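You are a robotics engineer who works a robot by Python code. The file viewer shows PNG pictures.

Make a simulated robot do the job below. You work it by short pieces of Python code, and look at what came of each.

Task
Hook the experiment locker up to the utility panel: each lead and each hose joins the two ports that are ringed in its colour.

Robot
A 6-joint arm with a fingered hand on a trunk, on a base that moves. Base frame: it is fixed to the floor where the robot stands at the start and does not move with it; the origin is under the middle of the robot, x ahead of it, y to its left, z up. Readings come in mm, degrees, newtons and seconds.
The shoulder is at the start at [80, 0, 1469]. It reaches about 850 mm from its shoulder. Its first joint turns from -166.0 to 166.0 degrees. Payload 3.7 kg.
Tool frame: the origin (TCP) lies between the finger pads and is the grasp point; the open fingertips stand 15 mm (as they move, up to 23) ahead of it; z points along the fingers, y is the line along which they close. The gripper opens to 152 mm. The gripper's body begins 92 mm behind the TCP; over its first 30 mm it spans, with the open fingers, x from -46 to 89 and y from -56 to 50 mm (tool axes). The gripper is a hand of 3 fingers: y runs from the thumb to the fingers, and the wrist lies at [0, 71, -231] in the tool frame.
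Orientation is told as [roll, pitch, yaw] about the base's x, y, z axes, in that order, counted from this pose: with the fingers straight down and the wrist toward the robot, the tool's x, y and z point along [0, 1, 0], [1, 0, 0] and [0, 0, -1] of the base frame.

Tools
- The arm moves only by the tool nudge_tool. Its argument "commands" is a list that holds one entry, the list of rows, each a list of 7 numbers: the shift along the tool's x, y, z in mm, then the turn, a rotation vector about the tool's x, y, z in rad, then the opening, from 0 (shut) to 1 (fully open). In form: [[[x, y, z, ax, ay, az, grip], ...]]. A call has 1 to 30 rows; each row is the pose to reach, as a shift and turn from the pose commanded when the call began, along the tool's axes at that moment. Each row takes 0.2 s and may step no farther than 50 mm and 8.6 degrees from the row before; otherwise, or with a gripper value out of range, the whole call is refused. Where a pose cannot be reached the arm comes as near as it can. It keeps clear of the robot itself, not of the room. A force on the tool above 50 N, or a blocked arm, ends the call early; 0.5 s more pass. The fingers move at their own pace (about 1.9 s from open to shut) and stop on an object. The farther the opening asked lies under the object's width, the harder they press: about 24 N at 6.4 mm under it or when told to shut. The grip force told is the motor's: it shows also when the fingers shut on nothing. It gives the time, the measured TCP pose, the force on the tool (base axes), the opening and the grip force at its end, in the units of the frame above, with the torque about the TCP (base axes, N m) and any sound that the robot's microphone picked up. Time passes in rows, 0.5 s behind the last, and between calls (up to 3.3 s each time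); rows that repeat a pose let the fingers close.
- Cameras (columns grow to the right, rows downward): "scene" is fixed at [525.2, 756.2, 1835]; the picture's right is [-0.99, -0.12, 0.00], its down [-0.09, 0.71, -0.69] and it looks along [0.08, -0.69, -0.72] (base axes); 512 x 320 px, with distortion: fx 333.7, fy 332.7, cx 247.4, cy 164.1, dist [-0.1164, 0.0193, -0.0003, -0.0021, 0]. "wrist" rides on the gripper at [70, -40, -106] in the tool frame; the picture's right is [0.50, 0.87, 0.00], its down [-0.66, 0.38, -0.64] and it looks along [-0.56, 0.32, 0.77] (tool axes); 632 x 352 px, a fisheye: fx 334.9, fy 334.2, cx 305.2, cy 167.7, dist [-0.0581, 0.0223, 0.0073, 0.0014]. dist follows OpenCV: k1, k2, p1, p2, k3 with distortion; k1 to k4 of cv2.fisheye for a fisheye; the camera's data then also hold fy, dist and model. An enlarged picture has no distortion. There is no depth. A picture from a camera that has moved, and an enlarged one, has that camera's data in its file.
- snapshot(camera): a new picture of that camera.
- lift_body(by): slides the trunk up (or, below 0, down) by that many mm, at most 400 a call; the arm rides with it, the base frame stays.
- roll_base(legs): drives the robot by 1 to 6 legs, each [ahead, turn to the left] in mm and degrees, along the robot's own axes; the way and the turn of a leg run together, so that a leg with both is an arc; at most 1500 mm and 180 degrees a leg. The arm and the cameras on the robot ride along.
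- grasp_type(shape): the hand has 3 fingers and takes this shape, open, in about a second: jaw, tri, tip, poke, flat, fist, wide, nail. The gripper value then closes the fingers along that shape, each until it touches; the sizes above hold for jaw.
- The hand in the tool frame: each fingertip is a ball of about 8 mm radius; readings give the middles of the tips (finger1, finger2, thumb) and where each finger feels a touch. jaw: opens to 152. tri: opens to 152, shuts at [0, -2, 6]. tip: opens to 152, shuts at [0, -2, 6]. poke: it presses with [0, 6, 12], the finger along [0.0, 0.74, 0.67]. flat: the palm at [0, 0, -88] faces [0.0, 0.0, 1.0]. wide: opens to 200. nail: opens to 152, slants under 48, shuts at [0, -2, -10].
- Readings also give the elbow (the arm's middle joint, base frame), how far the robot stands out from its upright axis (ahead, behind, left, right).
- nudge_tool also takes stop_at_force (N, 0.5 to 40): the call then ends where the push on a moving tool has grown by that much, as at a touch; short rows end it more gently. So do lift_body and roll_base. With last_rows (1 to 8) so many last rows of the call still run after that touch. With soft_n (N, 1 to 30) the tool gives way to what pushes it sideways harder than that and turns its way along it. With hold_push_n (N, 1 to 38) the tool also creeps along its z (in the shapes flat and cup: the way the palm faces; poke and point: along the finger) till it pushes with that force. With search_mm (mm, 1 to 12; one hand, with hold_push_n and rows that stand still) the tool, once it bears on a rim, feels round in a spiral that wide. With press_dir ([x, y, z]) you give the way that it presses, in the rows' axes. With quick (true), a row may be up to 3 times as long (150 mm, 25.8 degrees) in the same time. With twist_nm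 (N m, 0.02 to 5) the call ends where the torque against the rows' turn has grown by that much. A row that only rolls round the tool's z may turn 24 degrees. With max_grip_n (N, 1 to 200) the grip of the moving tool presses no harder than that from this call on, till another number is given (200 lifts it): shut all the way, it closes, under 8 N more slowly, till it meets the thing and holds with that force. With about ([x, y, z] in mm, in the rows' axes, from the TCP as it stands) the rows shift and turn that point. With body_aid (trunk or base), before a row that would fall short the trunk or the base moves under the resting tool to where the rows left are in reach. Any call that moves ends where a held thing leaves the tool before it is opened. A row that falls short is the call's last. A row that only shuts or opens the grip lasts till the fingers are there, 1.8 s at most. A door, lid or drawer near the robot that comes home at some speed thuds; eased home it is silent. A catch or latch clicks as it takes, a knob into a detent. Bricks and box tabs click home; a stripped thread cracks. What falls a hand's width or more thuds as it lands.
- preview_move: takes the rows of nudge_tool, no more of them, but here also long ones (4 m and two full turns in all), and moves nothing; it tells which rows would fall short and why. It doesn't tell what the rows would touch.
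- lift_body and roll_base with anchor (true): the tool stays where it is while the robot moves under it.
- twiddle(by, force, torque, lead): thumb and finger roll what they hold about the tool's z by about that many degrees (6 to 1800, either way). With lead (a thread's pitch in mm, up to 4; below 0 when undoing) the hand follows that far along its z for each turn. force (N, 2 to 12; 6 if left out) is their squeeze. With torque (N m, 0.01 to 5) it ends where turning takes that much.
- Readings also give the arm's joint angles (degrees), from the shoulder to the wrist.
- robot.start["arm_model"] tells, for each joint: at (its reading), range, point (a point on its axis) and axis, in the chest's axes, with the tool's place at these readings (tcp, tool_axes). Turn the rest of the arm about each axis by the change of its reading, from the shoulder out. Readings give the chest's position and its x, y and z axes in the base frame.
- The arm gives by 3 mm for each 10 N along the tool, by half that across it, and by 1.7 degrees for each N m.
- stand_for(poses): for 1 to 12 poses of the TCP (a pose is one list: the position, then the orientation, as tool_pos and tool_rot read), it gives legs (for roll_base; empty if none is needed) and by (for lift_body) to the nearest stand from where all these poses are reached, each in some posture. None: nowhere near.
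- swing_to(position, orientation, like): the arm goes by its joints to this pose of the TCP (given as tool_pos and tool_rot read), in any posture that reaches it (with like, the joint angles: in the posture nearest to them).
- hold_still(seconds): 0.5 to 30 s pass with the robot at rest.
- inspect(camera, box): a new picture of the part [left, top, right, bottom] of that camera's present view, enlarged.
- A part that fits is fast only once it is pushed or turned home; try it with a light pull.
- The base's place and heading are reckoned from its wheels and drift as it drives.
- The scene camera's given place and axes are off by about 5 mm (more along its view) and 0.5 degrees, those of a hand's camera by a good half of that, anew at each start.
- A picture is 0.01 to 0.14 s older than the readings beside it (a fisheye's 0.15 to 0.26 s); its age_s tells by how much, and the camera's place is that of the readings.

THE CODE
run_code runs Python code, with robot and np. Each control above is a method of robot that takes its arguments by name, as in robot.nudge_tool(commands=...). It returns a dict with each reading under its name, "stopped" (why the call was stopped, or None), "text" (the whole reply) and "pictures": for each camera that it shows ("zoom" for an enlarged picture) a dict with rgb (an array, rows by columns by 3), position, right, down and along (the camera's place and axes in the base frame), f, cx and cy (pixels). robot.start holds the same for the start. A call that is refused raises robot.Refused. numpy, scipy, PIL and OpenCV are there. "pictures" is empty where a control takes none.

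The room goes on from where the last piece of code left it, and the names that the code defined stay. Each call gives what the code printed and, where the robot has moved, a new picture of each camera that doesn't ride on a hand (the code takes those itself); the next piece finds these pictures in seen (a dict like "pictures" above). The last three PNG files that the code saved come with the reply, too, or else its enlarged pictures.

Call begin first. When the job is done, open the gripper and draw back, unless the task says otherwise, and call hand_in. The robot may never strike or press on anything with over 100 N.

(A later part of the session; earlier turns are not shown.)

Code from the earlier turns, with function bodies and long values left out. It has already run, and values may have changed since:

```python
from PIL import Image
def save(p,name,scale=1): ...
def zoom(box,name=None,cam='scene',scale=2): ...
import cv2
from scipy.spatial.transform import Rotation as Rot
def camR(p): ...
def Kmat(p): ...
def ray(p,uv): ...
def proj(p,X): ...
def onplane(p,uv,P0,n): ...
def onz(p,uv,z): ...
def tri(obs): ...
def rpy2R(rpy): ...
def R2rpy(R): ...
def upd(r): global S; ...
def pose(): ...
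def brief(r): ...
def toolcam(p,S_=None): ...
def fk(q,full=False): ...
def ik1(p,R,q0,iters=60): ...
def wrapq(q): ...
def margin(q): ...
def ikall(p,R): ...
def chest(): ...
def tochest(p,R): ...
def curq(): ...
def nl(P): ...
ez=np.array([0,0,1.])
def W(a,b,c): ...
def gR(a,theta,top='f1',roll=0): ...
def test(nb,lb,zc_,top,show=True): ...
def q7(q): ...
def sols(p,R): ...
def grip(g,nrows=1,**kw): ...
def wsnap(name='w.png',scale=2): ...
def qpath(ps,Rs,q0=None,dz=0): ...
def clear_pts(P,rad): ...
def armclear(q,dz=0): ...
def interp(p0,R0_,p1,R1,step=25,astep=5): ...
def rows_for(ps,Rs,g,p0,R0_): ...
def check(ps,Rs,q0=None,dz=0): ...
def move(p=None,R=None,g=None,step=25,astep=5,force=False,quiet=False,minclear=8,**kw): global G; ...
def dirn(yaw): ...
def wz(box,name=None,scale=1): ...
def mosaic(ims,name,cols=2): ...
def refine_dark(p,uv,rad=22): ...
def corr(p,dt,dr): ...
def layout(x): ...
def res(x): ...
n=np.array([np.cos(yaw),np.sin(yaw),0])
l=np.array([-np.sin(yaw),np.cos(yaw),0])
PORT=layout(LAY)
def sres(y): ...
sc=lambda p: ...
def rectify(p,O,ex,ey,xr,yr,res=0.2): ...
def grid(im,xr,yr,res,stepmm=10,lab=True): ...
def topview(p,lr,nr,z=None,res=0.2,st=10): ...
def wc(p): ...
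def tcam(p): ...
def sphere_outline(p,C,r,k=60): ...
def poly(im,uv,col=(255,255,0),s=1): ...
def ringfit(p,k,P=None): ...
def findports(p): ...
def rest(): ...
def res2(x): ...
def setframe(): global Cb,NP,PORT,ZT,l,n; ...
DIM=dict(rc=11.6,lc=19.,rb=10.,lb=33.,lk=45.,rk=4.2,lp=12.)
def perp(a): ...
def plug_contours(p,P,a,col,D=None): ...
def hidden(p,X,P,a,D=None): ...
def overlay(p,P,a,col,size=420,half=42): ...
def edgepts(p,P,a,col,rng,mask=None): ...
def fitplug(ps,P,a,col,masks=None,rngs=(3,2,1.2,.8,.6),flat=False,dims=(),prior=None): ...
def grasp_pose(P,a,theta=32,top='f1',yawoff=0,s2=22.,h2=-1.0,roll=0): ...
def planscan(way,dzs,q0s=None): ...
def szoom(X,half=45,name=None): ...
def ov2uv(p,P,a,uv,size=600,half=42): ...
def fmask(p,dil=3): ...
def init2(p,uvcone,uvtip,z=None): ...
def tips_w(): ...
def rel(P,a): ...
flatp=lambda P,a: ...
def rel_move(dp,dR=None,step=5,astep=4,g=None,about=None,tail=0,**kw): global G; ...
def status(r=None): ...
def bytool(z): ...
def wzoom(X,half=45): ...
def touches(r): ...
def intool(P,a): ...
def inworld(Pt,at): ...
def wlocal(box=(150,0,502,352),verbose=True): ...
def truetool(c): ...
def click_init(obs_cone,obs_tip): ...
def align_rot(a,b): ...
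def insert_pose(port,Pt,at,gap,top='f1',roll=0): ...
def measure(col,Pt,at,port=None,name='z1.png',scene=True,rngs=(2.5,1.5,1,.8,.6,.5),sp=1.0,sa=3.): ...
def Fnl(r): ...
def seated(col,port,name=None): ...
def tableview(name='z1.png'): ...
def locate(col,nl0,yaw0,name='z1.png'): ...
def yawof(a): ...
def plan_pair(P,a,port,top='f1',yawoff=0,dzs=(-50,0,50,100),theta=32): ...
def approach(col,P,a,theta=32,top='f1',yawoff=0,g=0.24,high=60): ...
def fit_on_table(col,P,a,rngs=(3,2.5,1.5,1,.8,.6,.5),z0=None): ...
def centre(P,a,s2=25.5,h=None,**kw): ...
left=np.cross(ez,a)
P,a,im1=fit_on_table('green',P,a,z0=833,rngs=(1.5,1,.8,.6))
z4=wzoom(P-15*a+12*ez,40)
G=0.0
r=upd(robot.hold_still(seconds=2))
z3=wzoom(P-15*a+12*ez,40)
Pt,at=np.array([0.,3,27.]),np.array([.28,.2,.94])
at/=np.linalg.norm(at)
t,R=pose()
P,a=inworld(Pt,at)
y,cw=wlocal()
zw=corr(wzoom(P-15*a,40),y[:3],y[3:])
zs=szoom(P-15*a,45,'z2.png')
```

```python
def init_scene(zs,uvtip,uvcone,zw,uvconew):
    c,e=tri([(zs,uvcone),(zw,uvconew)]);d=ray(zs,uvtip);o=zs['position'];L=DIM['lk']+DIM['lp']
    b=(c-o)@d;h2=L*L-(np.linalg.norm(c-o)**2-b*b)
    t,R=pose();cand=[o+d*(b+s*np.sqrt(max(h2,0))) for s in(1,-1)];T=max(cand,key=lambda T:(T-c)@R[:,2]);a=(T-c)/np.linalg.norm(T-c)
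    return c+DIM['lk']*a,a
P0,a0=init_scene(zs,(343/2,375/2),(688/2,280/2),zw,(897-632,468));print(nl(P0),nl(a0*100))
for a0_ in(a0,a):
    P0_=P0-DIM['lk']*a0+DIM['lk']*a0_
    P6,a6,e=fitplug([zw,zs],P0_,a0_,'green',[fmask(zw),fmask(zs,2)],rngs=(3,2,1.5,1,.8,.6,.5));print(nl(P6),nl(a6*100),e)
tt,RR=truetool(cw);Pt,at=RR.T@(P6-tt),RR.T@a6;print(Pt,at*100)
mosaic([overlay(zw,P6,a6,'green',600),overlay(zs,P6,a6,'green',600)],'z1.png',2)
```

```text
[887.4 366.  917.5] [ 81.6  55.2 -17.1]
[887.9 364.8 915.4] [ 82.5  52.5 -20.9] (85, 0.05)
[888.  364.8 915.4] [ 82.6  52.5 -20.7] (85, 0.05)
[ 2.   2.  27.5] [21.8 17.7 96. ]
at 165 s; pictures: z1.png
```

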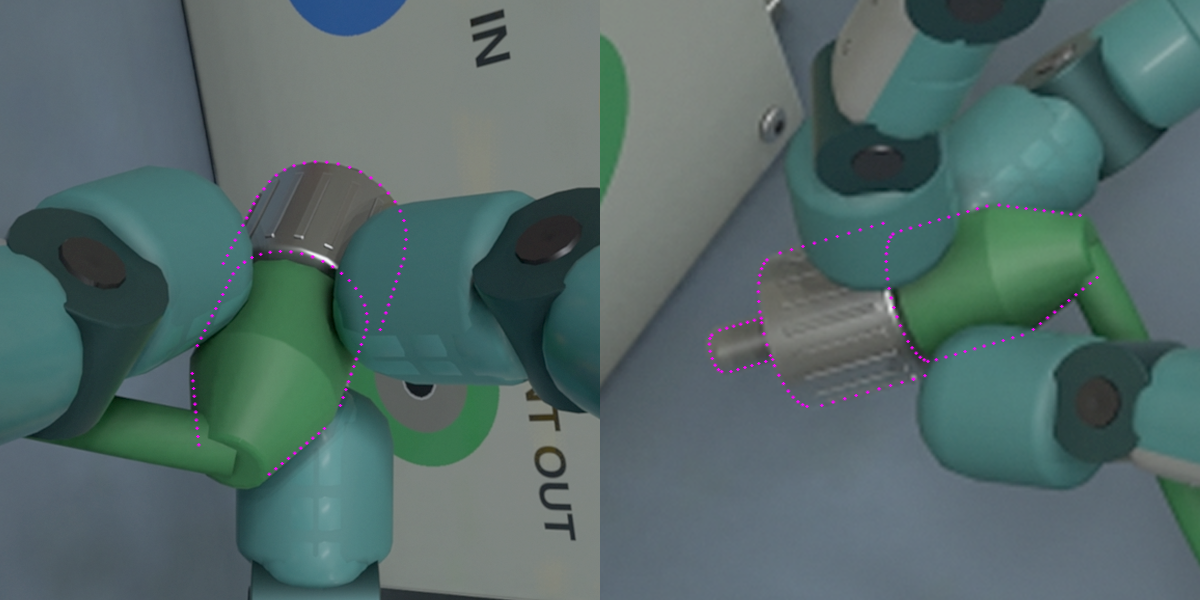

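```python
def lineup(col,port,Pt,at,top='f1',roll=0,**kw):
    p1,R1=insert_pose(port,Pt,at,22,top,roll)
    move(p1-25*n+8*ez,R1,step=15);move(p1,R1,step=8);rest()
    P,a,Pt,at=measure(col,Pt,at,port,'z1.png',**kw)
    return P,a,Pt,at
def closein(col,port,P,a,Pt,at,gap=3,name='z2.png',**kw):
    T=P+DIM['lp']*a
    rel_move(PORT[port]-T-gap*n,dR=align_rot(a,n),about=T,step=3,astep=1.5,tail=2)
    return measure(col,Pt,at,port,name,rngs=(1.5,1,.8,.6,.5),**kw)
r=grip(0.0,4,max_grip_n=20);status(r)
P,a,Pt,at=lineup('green','Ugreen',Pt,at)
P,a,Pt,at=closein('green','Ugreen',P,a,Pt,at)
```

```text
nl [867.9 349.3 925.9] Fm [ 0.3  0.3 -0.1] T [0.01, 0.0, -0.01] w 25.9 gf 13.8 q [   8.   14.   92.   51. -100.    9.] cz 1353.2 ['touch: [[3.7, 2.9, 3.8], [-12.6, 5.1, 4.7], [-1.1, -12.7, 4.1]]']
nl [889.6 328.4 885.3] F [ 0.   0.7 -0.1] T [0.0, -0.01, -0.01] w 25.9 gf 13.6 q [ -2.   1.  90.  46. -51.  19.] cz 1353.2 ['touch: [[3.4, 2.7, 3.5], [-12.1, 5.1, 3.9], [-0.9, -13.0, 3.5]]']
nl [916.6 326.9 878.7] F [-1.  -0.1 -0.9] T [-0.03, 0.03, 0.01] w 25.9 gf 13.3 q [ -1.   6.  82.  48. -50.  16.] cz 1353.2 ['touch: [[3.9, 3.1, 2.3], [-12.8, 4.9, 4.2], [-1.8, -13.2, 4.4]]']
ports ['Ublack', 'Ugreen', 'Lgreen', 'Lblue'] shift [1.2 1.2 0.1] [-0.12, 0.04, 0.02] res 0.06
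plug [944.8 328.9 873.5] [100.    2.    0.3] (68, 0.07) in hand [ 2.1  1.6 27.6] [22.8 16.5 96. ]
tip-port [-10.6   1.2   0.7] face-port [-21.4   1.    0.7]
nl [924.8 326.9 878.1] Fm [ 0.2 -0.1 -0.5] T [0.02, 0.01, -0.02] w 26.1 gf 14.5 q [ -2.   8.  81.  47. -48.  18.] cz 1353.2 ['touch: [[3.9, 3.5, 2.9], [-11.7, 4.6, 4.1], [-1.5, -13.1, 3.7]]']
ports ['Ublack', 'Ugreen', 'Lgreen', 'Lblue'] shift [ 0.7  0.4 -0.5] [0.06, -0.06, -0.02] res 0.02
plug [952.9 327.9 872.3] [100.    0.    0.6] (72, 0.1) in hand [ 2.3  1.7 27.7] [23.9 17.  95.6]
tip-port [-2.5 -0.  -0.5] face-port [-13.3  -0.   -0.5]
at 172 s; pictures: scene, z1.png, z2.png
```

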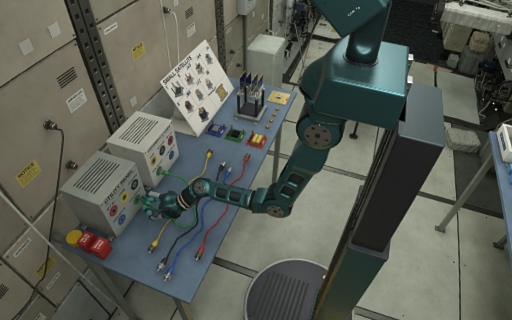

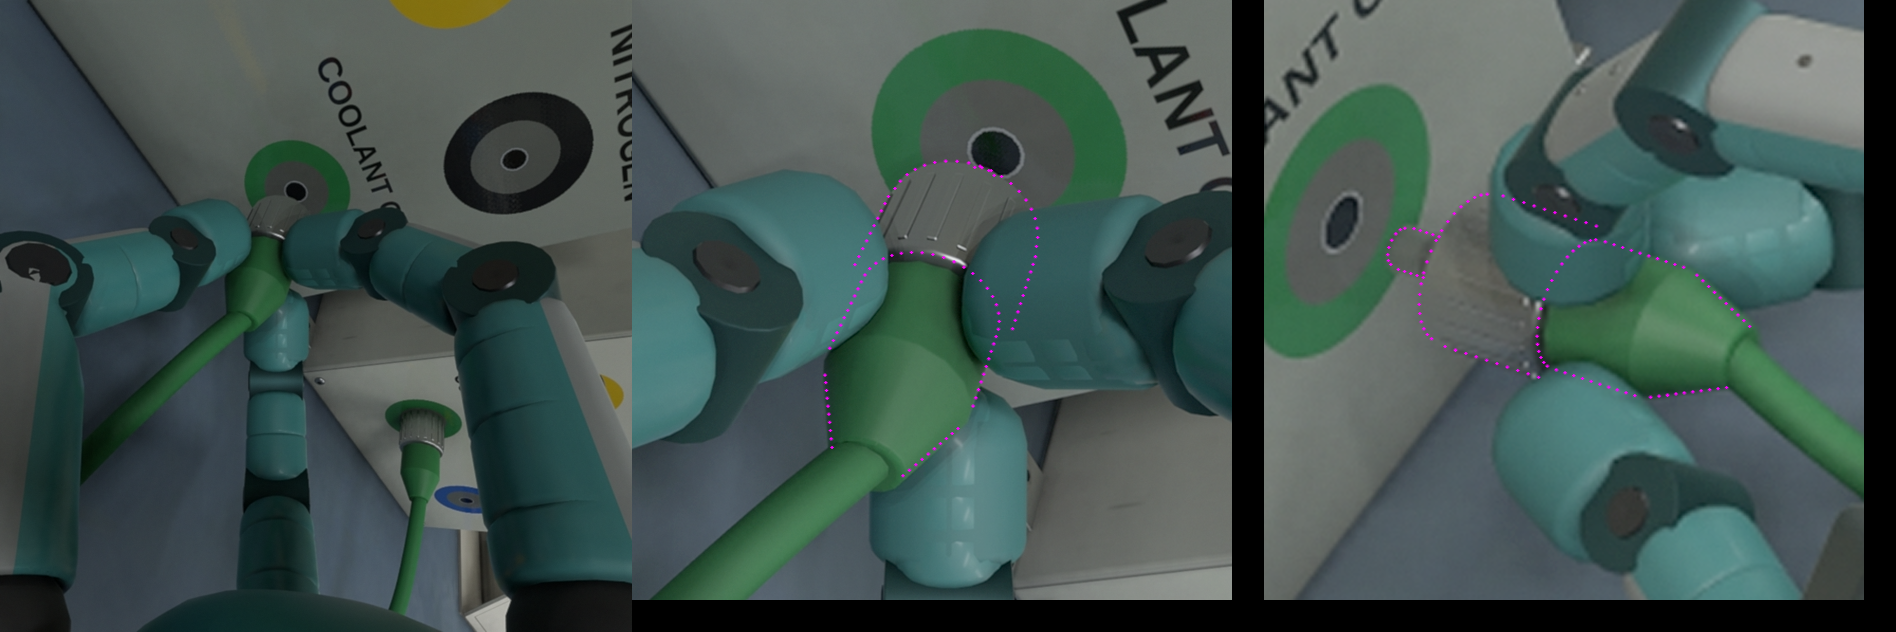

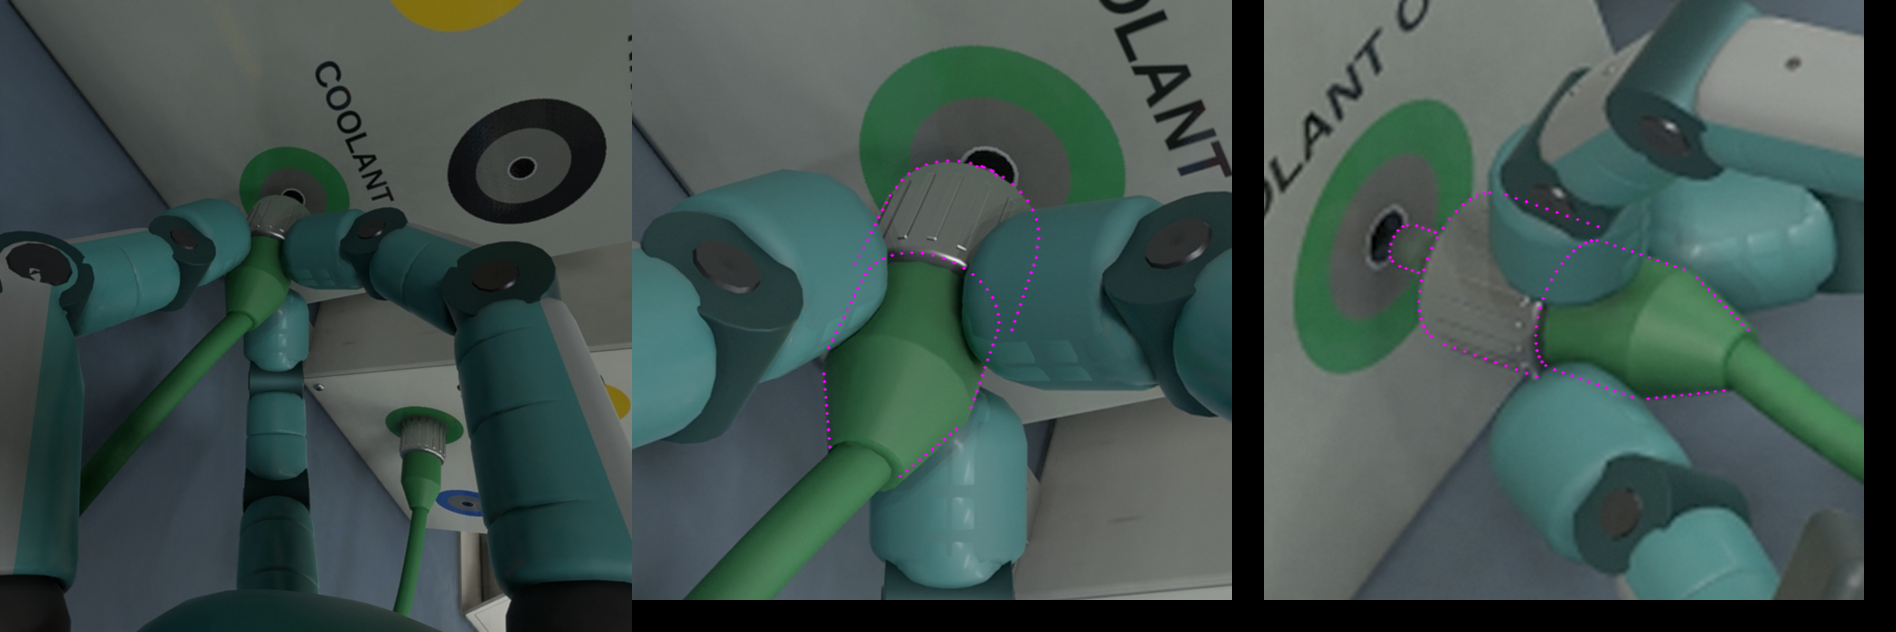

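```python
def heard(r): return [x for x in r['text'].split('\n') if x.startswith('heard')]
def push_home(maxd=24,fmax=26):
    done=0
    while done<maxd:
        r=rel_move(3*n,step=1,tail=2);done+=3
        if heard(r) or r['stopped']: return r
        if Fnl(r)[0]<-fmax: print('force limit');return r
    return r
r=rel_move(W(11,0,0.4),step=1,stop_at_force=5)
r=grip(G,3);status(r)
P,a,Pt,at=measure('green',Pt,at,'Ugreen',rngs=(1.5,1,.8,.6,.5))
if (P+DIM['lp']*a-PORT['Ugreen'])@n>1.5: r=push_home()
im1=seated('green','Ugreen');mosaic([im1],'z2.png',1)
```

```text
nl [931.4 327.5 879.2] F [-0.6 -0.3 -0.4] T [0.02, 0.0, 0.0] w 26.2 gf 20.4 q [ -2.   9.  80.  47. -48.  18.] cz 1353.6 ['touch: [[3.7, 3.6, 3.1], [-11.2, 4.8, 3.9], [-0.5, -13.4, 3.8]]', "stopped in row 11: the force on the tool changed by as much as was asked; the commanded pose now lies on the row's line, as far along as the tool got"]
nl [931.6 327.2 878.7] Fm [-3.   0.3 -0.1] T [0.01, -0.02, 0.02] w 26.3 gf 19.8 q [ -2.   9.  80.  47. -48.  17.] cz 1353.6 ['touch: [[4.2, 3.1, 3.5], [-10.9, 5.2, 3.6], [-0.9, -13.4, 3.8]]']
ports ['Ublack', 'Ugreen', 'Lgreen', 'Lblue'] shift [ 0.2  0.1 -0.2] [0.04, -0.02, 0.0] res 0.02
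plug [958.7 327.6 872.5] [100.   -0.6  -2.6] (70, 0.06) in hand [ 1.4  1.4 27.4] [20.8 15.9 96.5]
tip-port [ 3.3 -0.3 -0.6] face-port [-7.5 -0.2 -0.3]
nl [932.3 326.2 878.4] Fm [-5.   0.6  0.4] T [-0.01, 0.0, 0.04] w 26.3 gf 20.3 q [ -2.   9.  79.  48. -48.  17.] cz 1352.5 ['touch: [[4.5, 3.6, 4.0], [-11.0, 5.3, 4.0], [-0.9, -13.2, 4.6]]']
nl [933.5 326.9 878.9] Fm [-8.3 -0.1  0.1] T [0.02, 0.04, 0.04] w 26.3 gf 20.5 q [ -2.   9.  79.  48. -48.  17.] cz 1352.9 ['touch: [[4.1, 3.5, 4.5], [-11.2, 5.1, 3.0], [-0.9, -12.9, 3.6]]']
nl [934.8 326.8 878.6] Fm [-11.3  -0.2   1. ] T [0.0, 0.05, 0.01] w 26.5 gf 19.5 q [ -2.  10.  78.  48. -48.  17.] cz 1352.8 ['touch: [[4.6, 2.7, 4.6], [-10.7, 4.9, 4.8], [-1.0, -12.8, 3.9]]']
nl [935.  326.9 878.2] Fm [-14.5  -0.6   1.9] T [-0.01, 0.03, -0.05] w 27.5 gf 20.2 q [ -2.  10.  78.  48. -48.  17.] cz 1353.2 ['touch: [[4.7, 3.7, 5.4], [-11.1, 4.4, 3.6], [-0.5, -13.4, 3.7]]']
nl [940.5 327.9 877.5] Fm [-13.    0.2   1.3] T [0.02, 0.03, -0.04] w 26.9 gf 20.2 q [ -2.  11.  77.  48. -48.  17.] cz 1353.9 ['touch: [[5.0, 3.1, 3.5], [-11.2, 5.1, 4.9], [-0.6, -13.0, 3.8]]', 'heard: snap']
Ugreen face-port [ 1.  0. -0.] [100.   -1.4  -0.3] (47, 0.13)
at 183 s; pictures: scene, z1.png, z2.png
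```

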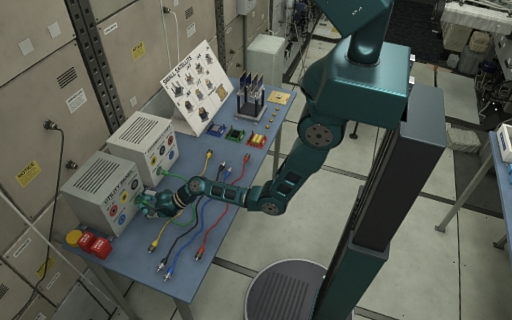

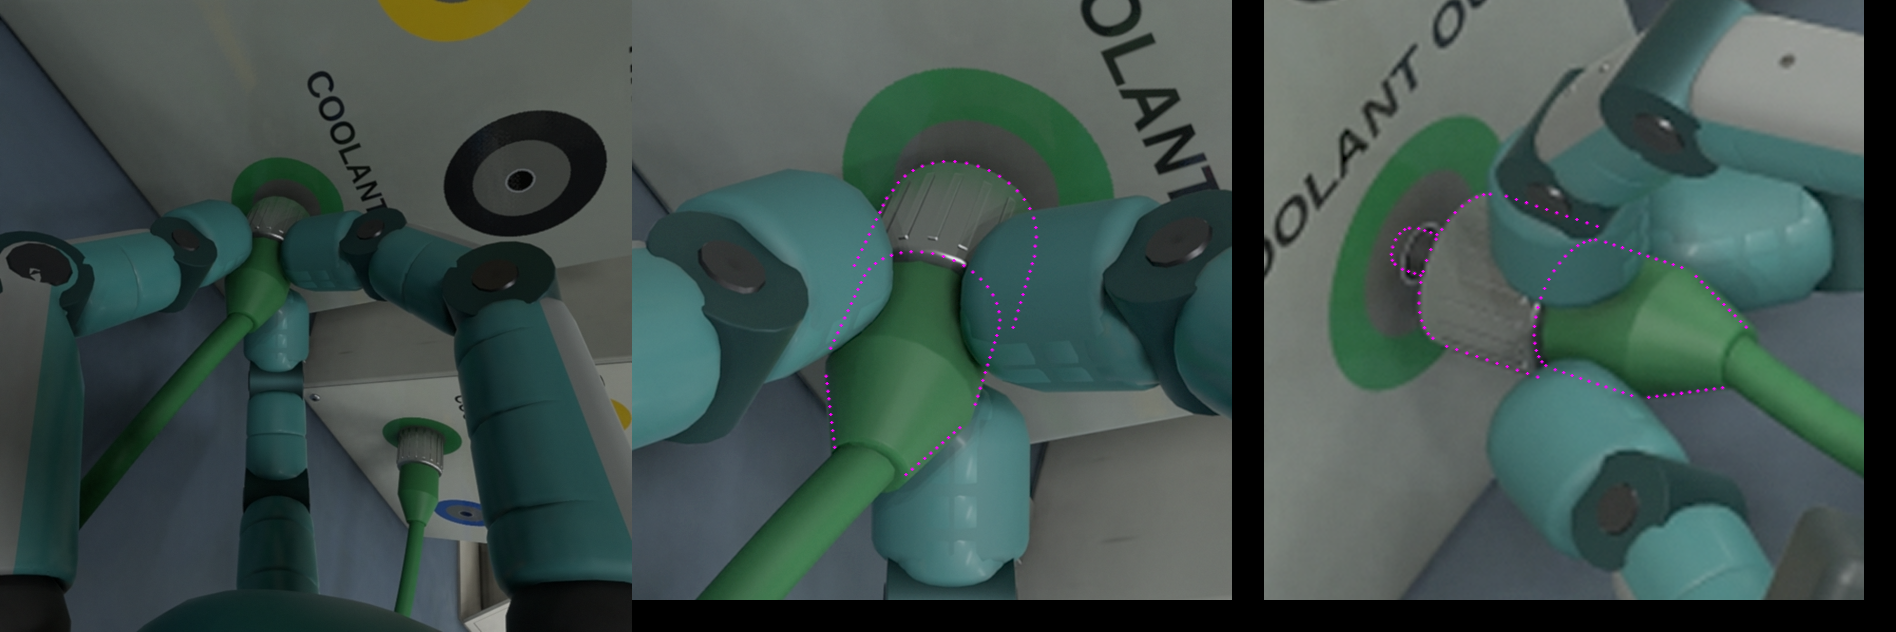

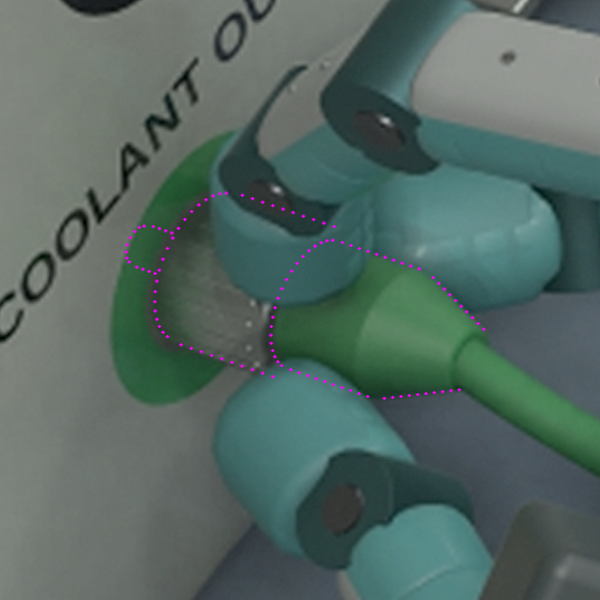

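```python
def pull_release(r,col,port,g=0.27,pull=3.0):
    for i in range(7):
        F=Fnl(r)
        if F[0]>pull: break
        d=min(6,max(1.5,(pull+.8-F[0])*0.6))
        r=rel_move(-d*n+np.clip(F[2]*0.15,-1,1)*ez+np.clip(F[1]*0.15,-1,1)*l,step=2,tail=3)
    im1=seated(col,port)
    global G
    G=g;r=grip(G,2);status(r)
    rel_move(-12*n+3*ez,step=4)
    rel_move(-20*n+25*ez,step=6)
    im2=seated(col,port);zw=wzoom(PORT[port]-15*n,50)
    mosaic([im1,im2,zw],'z2.png',3)
pull_release(r,'green','Ugreen')
t,R=pose()
move(t+70*ez-30*n,R,step=15)
move(W(830,40,1030),gR(dirn(-30),35))
tableview()
```

```text
nl [940.  327.8 877.6] Fm [-3.1  1.  -0.2] T [0.01, 0.0, -0.02] w 26.9 gf 19.7 q [ -2.  10.  78.  48. -48.  17.] cz 1353.3 ['touch: [[4.5, 2.9, 2.5], [-11.5, 4.1, 3.8], [-0.8, -13.1, 4.0]]']
nl [938.7 327.6 878.6] Fm [ 2.8  1.7 -0.6] T [0.02, -0.03, 0.04] w 26.1 gf 19.3 q [ -2.  10.  78.  48. -48.  17.] cz 1352.9 ['touch: [[3.3, 2.6, 3.3], [-11.5, 5.3, 4.2], [-0.6, -13.4, 4.2]]']
nl [938.4 327.7 878.7] Fm [ 5.4  1.2 -1.2] T [0.01, -0.06, 0.0] w 26.1 gf 19.8 q [ -2.  10.  78.  48. -48.  17.] cz 1352.9 ['touch: [[4.0, 2.2, 3.1], [-10.9, 5.1, 3.8], [-0.4, -12.8, 3.5]]']
Ugreen face-port [ 0.3  0.  -0. ] [99.9 -3.3 -4.1] (44, 0.14)
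nl [938.6 326.8 881.5] Fm [ 0.3  0.4 -1.6] T [0.03, -0.01, 0.03] w 41.8 gf 0.0 q [ -2.  10.  79.  47. -48.  18.] cz 1351.9 []
nl [923.1 327.2 880.7] F [ 0.   0.  -0.4] T [-0.01, 0.01, 0.0] w 41.9 gf 0.1 q [ -2.   7.  82.  47. -49.  18.] cz 1351.9 []
nl [903.8 326.4 906. ] F [ 0.9 -0.2  0.5] T [-0.02, 0.02, -0.01] w 41.9 gf 0.1 q [ -2.   3.  92.  43. -53.  24.] cz 1351.9 []
Ugreen face-port [ 0.1  0.1 -0. ] [99.9 -0.3 -4.6] (90, 0.1)
nl [873.3 326.1 976.3] F [0.6 0.4 0.1] T [0.0, 0.01, 0.0] w 41.9 gf 0.1 q [ -2.  -1. 112.  37. -66.  36.] cz 1351.9 []
nl [ 829.7   40.4 1029.2] F [0.1 0.9 1.1] T [-0.02, 0.0, -0.02] w 41.9 gf 0.0 q [  32.   14.  121.   36. -101.   59.] cz 1353.4 []
at 197 s; pictures: scene, z2.png, z1.png
```

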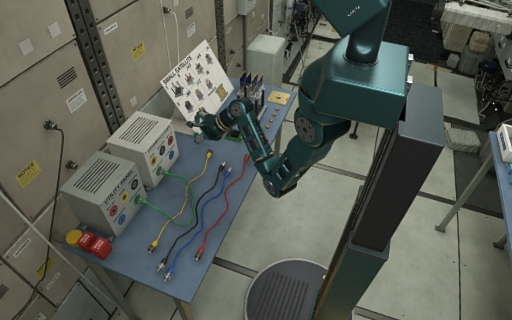

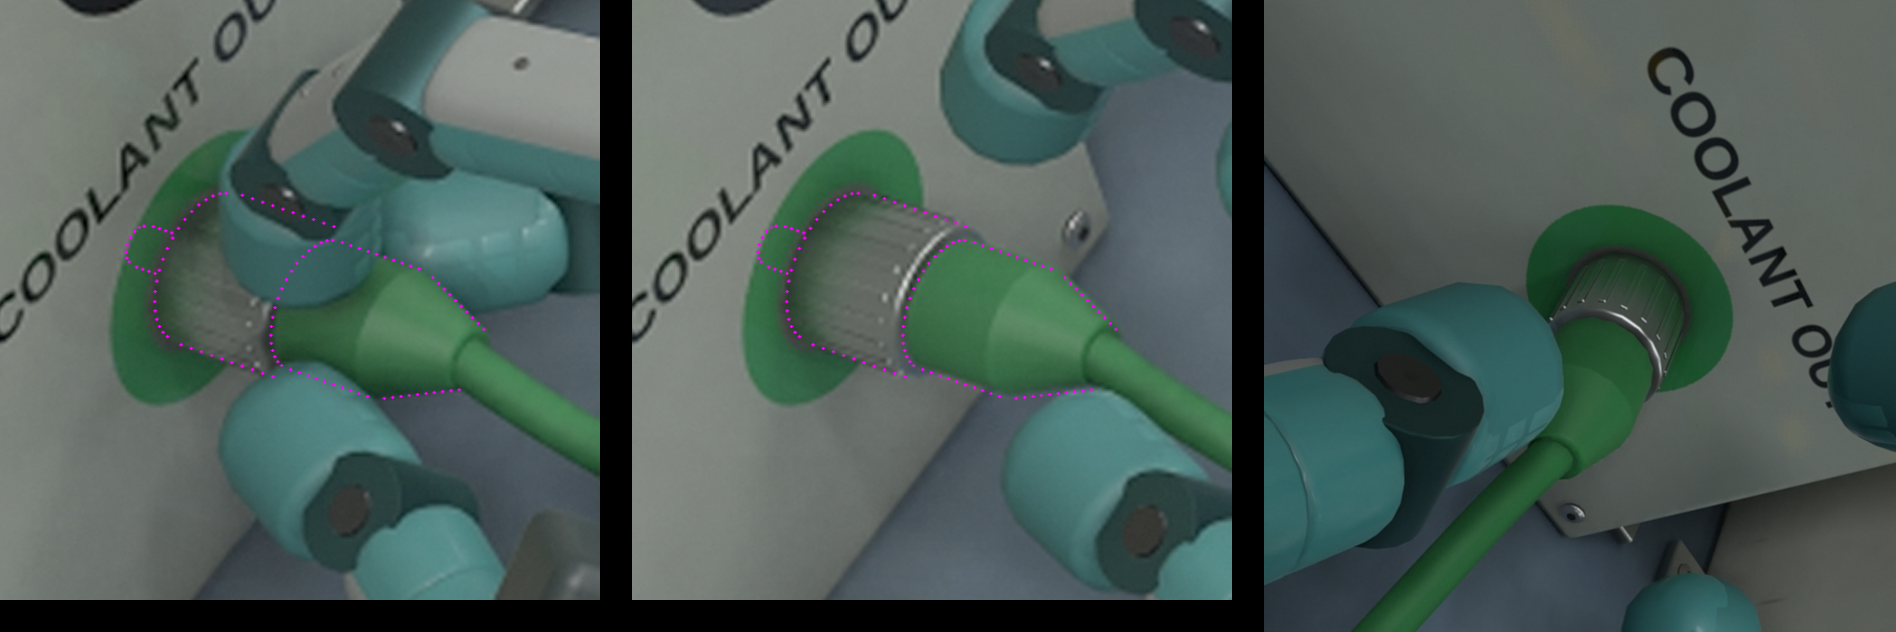

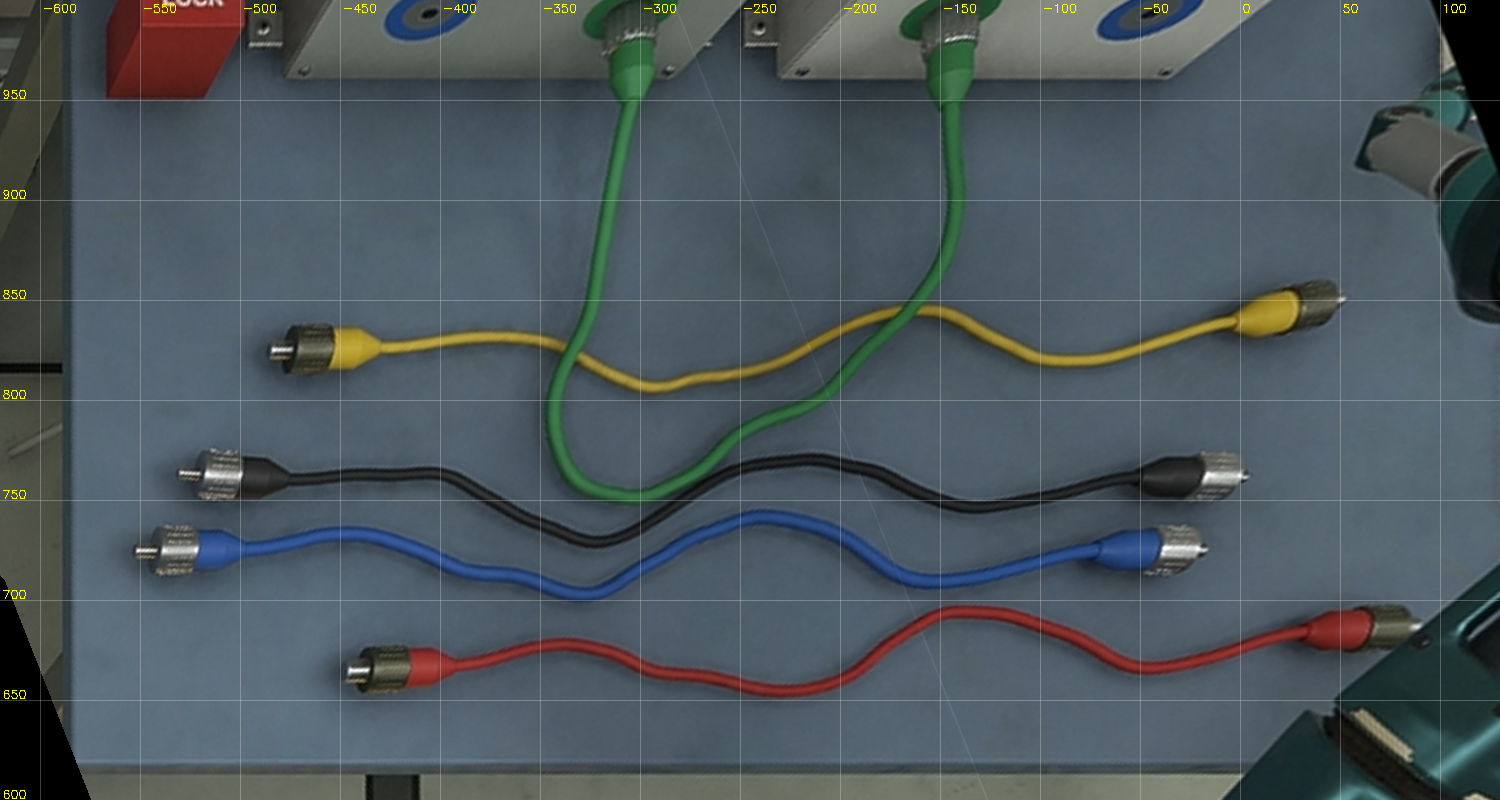

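```python
PbL,abL=locate('blue',(723,544),90,'z1.png');PbR,abR=locate('blue',(725,27),-90,'z2.png')
def plan_pair(P,a,port,top='f1',yawoff=0,dzs=(-50,0,50,100),theta=33,ins=True):
    pg,Rg=grasp_pose(P,a,theta,top,yawoff=yawoff,s2=25,h2=-3)
    pi_,Ri=grasp_pose(PORT[port],n,20,top)
    way=[(pg+50*ez,Rg),(pg,Rg),(pg+40*ez,Rg)]
    if ins: way+=[(pi_-70*n+30*ez,Ri),(pi_+10*n,Ri)]
    planscan(way,dzs)
for yo in(0,-12): print('L',yo);plan_pair(PbL,abL,'Ublue','f1',yo,(0,30,60,90))
print('R');plan_pair(PbR,abR,'Lblue','f1',0,(-50,0,50))
```

```text
blue [723.3 544.  835.8] yaw 90.5 (123, 0.1)
blue [723.3  31.8 835.8] yaw -90.2 (114, 0.11)
L 0
cz 1413 [ -13.   23.   61.   39. -111.  -29.] {'ok': True, 'margin': np.float64(3.8), 'clear': array([230., 174., 119.,  83.,  29.,  85.]), 'qend': array([-17.,  20.,  54.,  47., -29.,  22.])} maxstep 12.0
cz 1443 [ -13.   25.   50.   37. -105.  -35.] {'ok': False, 'margin': np.float64(-53.7), 'clear': array([268., 219., 119.,  86.,  32.,  85.]), 'qend': array([-17.,  46., -12., 130., -27., -68.])} maxstep 24.0
L -12
cz 1383 [ -13.   15.   81.   45. -112.  -12.] {'ok': True, 'margin': np.float64(3.5), 'clear': array([203., 157., 119.,  83.,  29.,  85.]), 'qend': array([-17.,  17.,  65.,  38., -35.,  33.])} maxstep 8.0
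cz 1413 [ -13.   15.   73.   43. -107.  -17.] {'ok': True, 'margin': np.float64(8.3), 'clear': array([230., 174., 119.,  83.,  29.,  85.]), 'qend': array([-17.,  20.,  54.,  47., -29.,  22.])} maxstep 9.0
cz 1443 [ -13.   16.   64.   42. -101.  -22.] {'ok': True, 'margin': np.float64(13.7), 'clear': array([258., 191., 119.,  83.,  29.,  85.]), 'qend': array([-17.,  24.,  39.,  65., -23.,   2.])} maxstep 14.0
R
cz 1303 [  3.   1. 117. -26. -78. 125.] {'ok': True, 'margin': np.float64(22.3), 'clear': array([142., 126., 119.,  83.,  29.,  82.]), 'qend': array([ 32.,  25.,  71.,  54., -80.,   4.])} maxstep 8.0
cz 1353 [  3.  -2. 108. -28. -68. 130.] {'ok': True, 'margin': np.float64(28.4), 'clear': array([186., 152., 119.,  83.,  29.,  82.]), 'qend': array([ 32.,  26.,  57.,  56., -73.,  -7.])} maxstep 9.0
cz 1403 [  3.  -2.  97. -31. -59. 136.] {'ok': True, 'margin': np.float64(28.3), 'clear': array([231., 173., 119.,  83.,  29.,  82.]), 'qend': array([ 32.,  32.,  34.,  62., -64., -22.])} maxstep 14.0
at 197 s; pictures: z1.png, z2.png
```

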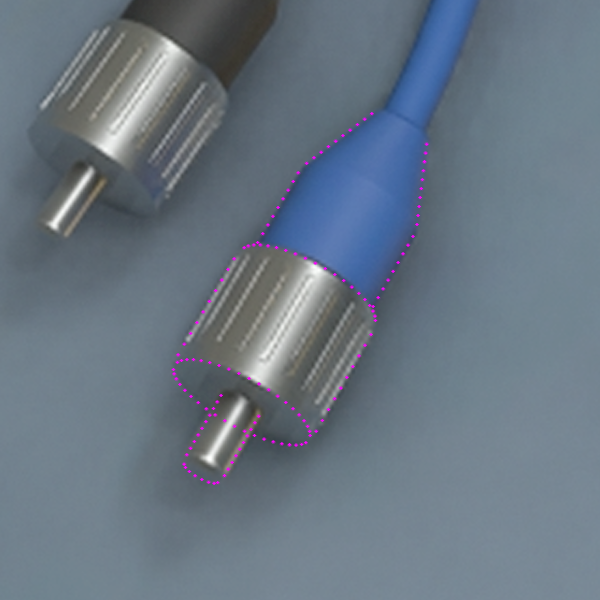

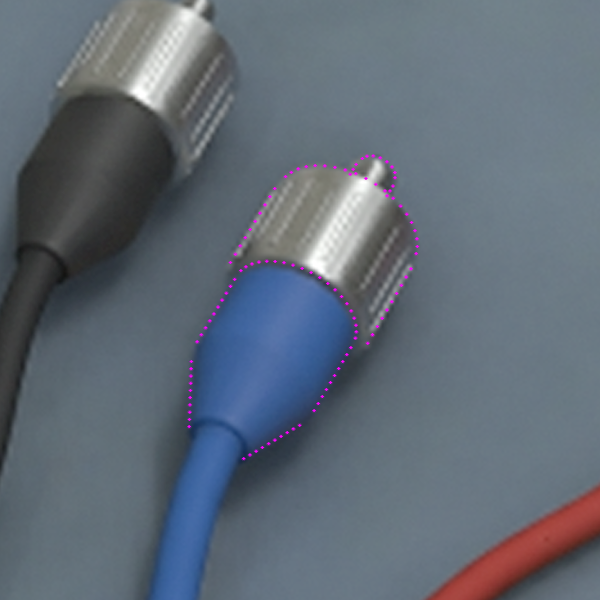

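```python
r=upd(robot.lift_body(by=60));status(r)
move(W(800,330,1010),gR(dirn(20),33))
move(W(740,490,940),gR(dirn(60),34))
def approach(col,P,a,theta=33,top='f1',yawoff=0,g=0.24,high=50,low=12,s2=25):
    pg,Rg=grasp_pose(P,a,theta,top,yawoff=yawoff,s2=s2,h2=-3)
    move(pg+high*ez,Rg,g=g,step=20)
    if low<25: move(pg+25*ez,Rg,step=10)
    move(pg+low*ez,Rg,step=5);rest()
    P,a,im=fit_on_table(col,P,a)
    zs=szoom(P-15*a,60)
    Image.fromarray(np.hstack([im,cv2.resize(zs['rgb'],None,fx=1.875,fy=1.875)[:600]])).save('z1.png')
    return P,a
P,a=approach('blue',PbL,abL,35,yawoff=-15,g=0.22,low=22,s2=24)
```

```text
nl [ 830.3   41.  1089.3] F [ 0.5 -0.1  0.4] T [0.0, -0.04, -0.02] w 41.9 gf 0.1 q [  32.   14.  121.   36. -102.   59.] cz 1410.6 []
nl [ 800.   329.7 1012.2] F [0.3 0.3 0. ] T [0.0, 0.0, 0.0] w 41.9 gf 0.0 q [   7.    0.  119.   46. -101.   33.] cz 1410.6 []
nl [742.3 492.4 941. ] F [ 0.2  0.4 -0.3] T [0.0, 0.01, -0.01] w 41.9 gf 0.2 q [ -11.    7.   96.   48. -105.    6.] cz 1410.6 []
nl [722.3 518.9 892.2] F [ 0.1 -0.2  0.4] T [-0.04, 0.03, 0.01] w 33.6 gf 0.1 q [ -14.   14.   77.   43. -106.  -12.] cz 1410.6 []
nl [724.2 522.5 872.3] F [ 0.3 -0.2 -0.7] T [0.0, -0.01, 0.0] w 33.6 gf 0.0 q [ -15.   14.   72.   42. -102.  -14.] cz 1410.6 []
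nl [722.5 521.2 865.5] F [ 0.3 -0.3  0.3] T [-0.04, -0.01, 0.02] w 33.6 gf 0.0 q [ -14.   15.   69.   42. -102.  -16.] cz 1410.6 []
plug [724.3 541.9 832.4] yaw 89.9 (84, 0.07) tips rel [[-2.6, -2.9, 49.5], [-28.3, -18.4, 19.3], [-17.7, 23.6, 19.4]]
at 208 s; pictures: scene, z1.png
```

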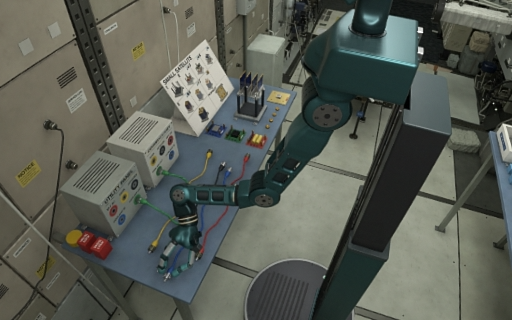

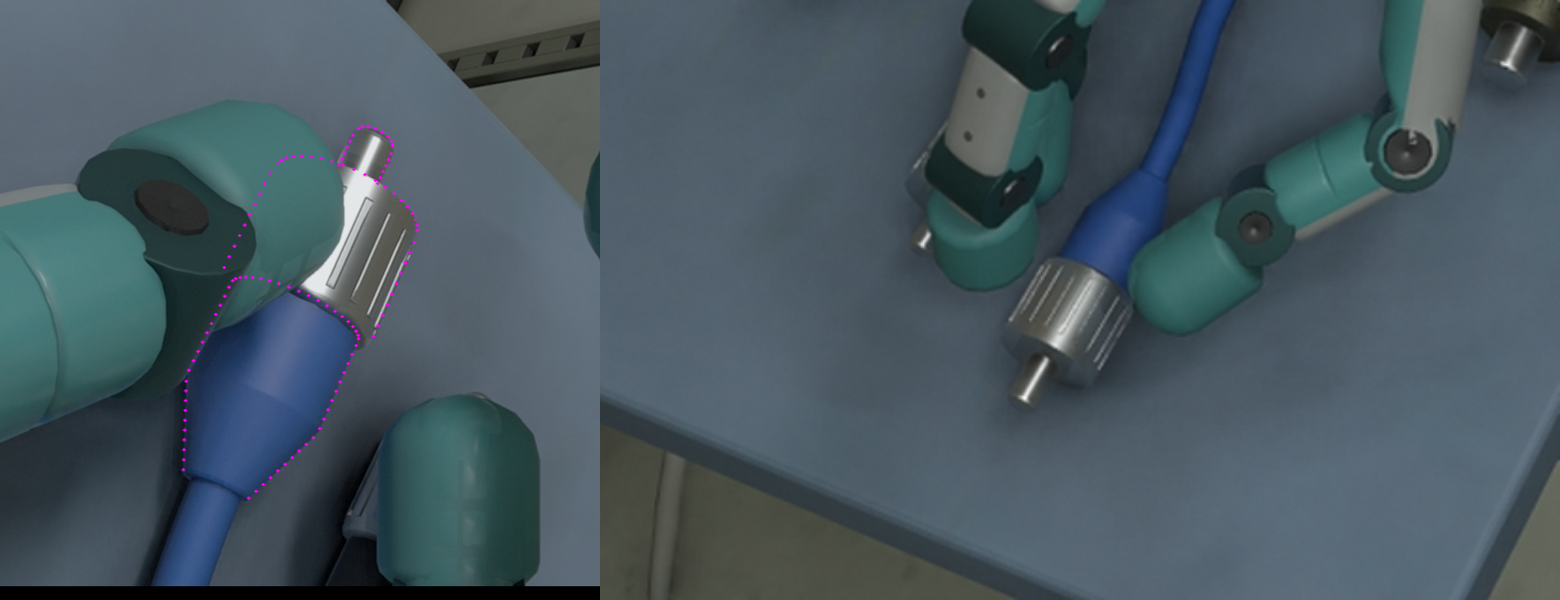

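```python
rel_move(-1.5*n,step=2)
r=rel_move(-17*ez,step=1.5,stop_at_force=4)
z3=wzoom(P-15*a,45)
r=rel_move(-20*n,step=2,stop_at_force=5)
rest()
z4=wzoom(P-15*a-15*n,45);zs=szoom(P-15*a-10*n,60,'z2.png')
mosaic([z3,z4],'z1.png')
```

```text
nl [723.5 521.2 865.8] F [ 0.2  0.5 -0.4] T [-0.01, -0.01, 0.03] w 33.6 gf 0.2 q [ -14.   15.   69.   42. -102.  -16.] cz 1410.6 []
nl [721.1 521.1 849.4] F [0.3 0.5 1.2] T [-0.01, -0.02, 0.02] w 33.7 gf 0.1 q [-14.  15.  65.  42. -99. -18.] cz 1410.6 []
nl [702.6 521.  849.4] F [ 0.7 -0.3 -0.3] T [-0.02, 0.03, 0.01] w 33.7 gf 0.1 q [ -15.   12.   70.   42. -100.  -17.] cz 1410.6 []
at 214 s; pictures: scene, z2.png, z1.png
```

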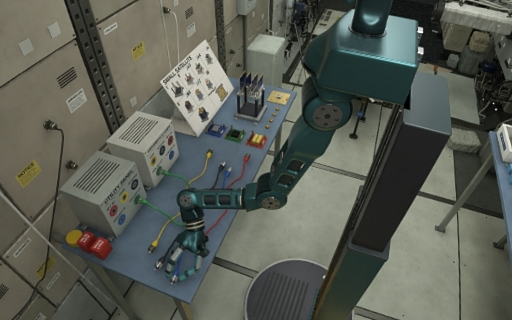

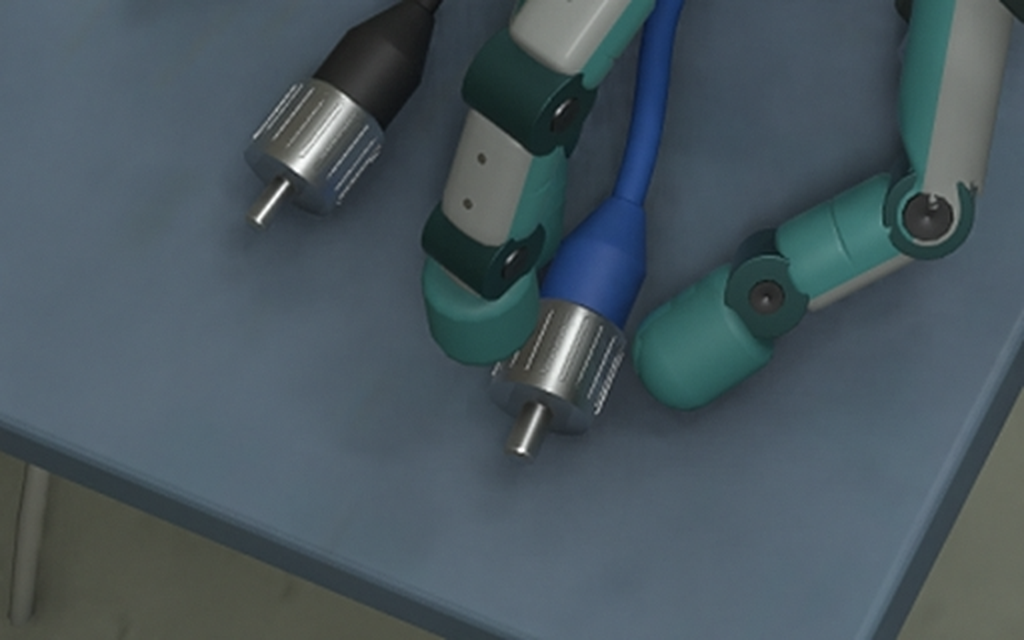

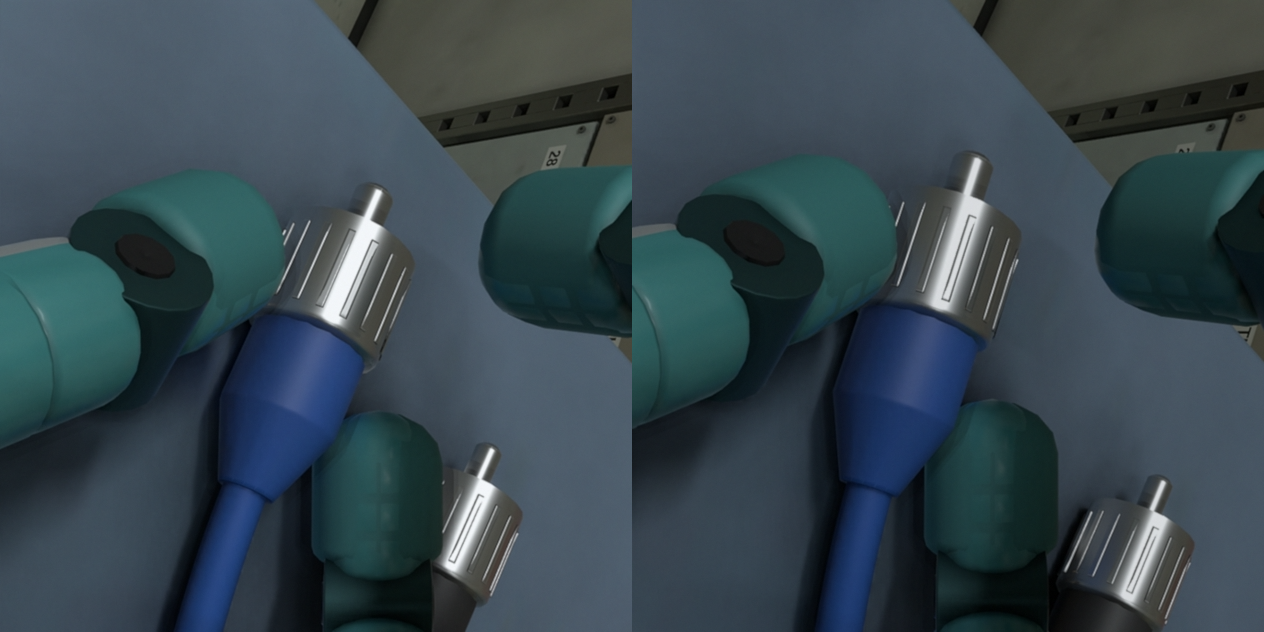

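```python
P,a,im1=fit_on_table('blue',P-21*n,dirn(96),z0=833,rngs=(4,3,2.5,1.5,1,.8,.6))
t,R=pose()
dR=ez*np.radians(9)
Rn=Rot.from_rotvec(dR).as_matrix()@R
print(check([t,t+15*ez],[Rn,Rn]))
rel_move(0*n,dR,about=tips_w()[1:].mean(0),astep=2,tail=1)
P,a,im2=fit_on_table('blue',P,a,z0=833)
centre(P,a,s2=25,h=3)
P,a,im3=fit_on_table('blue',P,a,z0=833)
mosaic([im1,im2,im3],'z1.png',3)
```

```text
plug [701.6 541.8 831.9] yaw 96.9 (100, 0.07) tips rel [[-3.9, -5.2, 33.4], [-30.5, -18.5, 3.4], [-15.6, 22.9, 3.2]]
{'ok': True, 'margin': np.float64(8.9), 'clear': array([228., 178., 133.,  91.,  36., 103.]), 'qend': array([ -15.,   17.,   66.,   39., -106.,  -24.])}
nl [702.1 520.2 850.8] F [-0.9  0.6  0.7] T [0.01, 0.01, -0.02] w 33.7 gf 0.1 q [ -15.   17.   63.   39. -104.  -25.] cz 1410.6 []
plug [702.  541.  832.9] yaw 96.9 (100, 0.06) tips rel [[-3.2, -1.6, 33.9], [-26.9, -18.9, 3.5], [-18.4, 24.3, 3.3]]
nl [703.1 518.4 849.5] F [-0.1  0.2 -0.3] T [0.01, 0.0, 0.0] w 33.7 gf 0.0 q [ -15.   17.   62.   39. -103.  -26.] cz 1410.6 []
plug [701.4 541.1 832.6] yaw 97.0 (96, 0.06) tips rel [[-4.7, -3.0, 32.9], [-29.0, -20.2, 2.9], [-20.3, 23.0, 2.6]]
at 216 s; pictures: scene, z1.png
```

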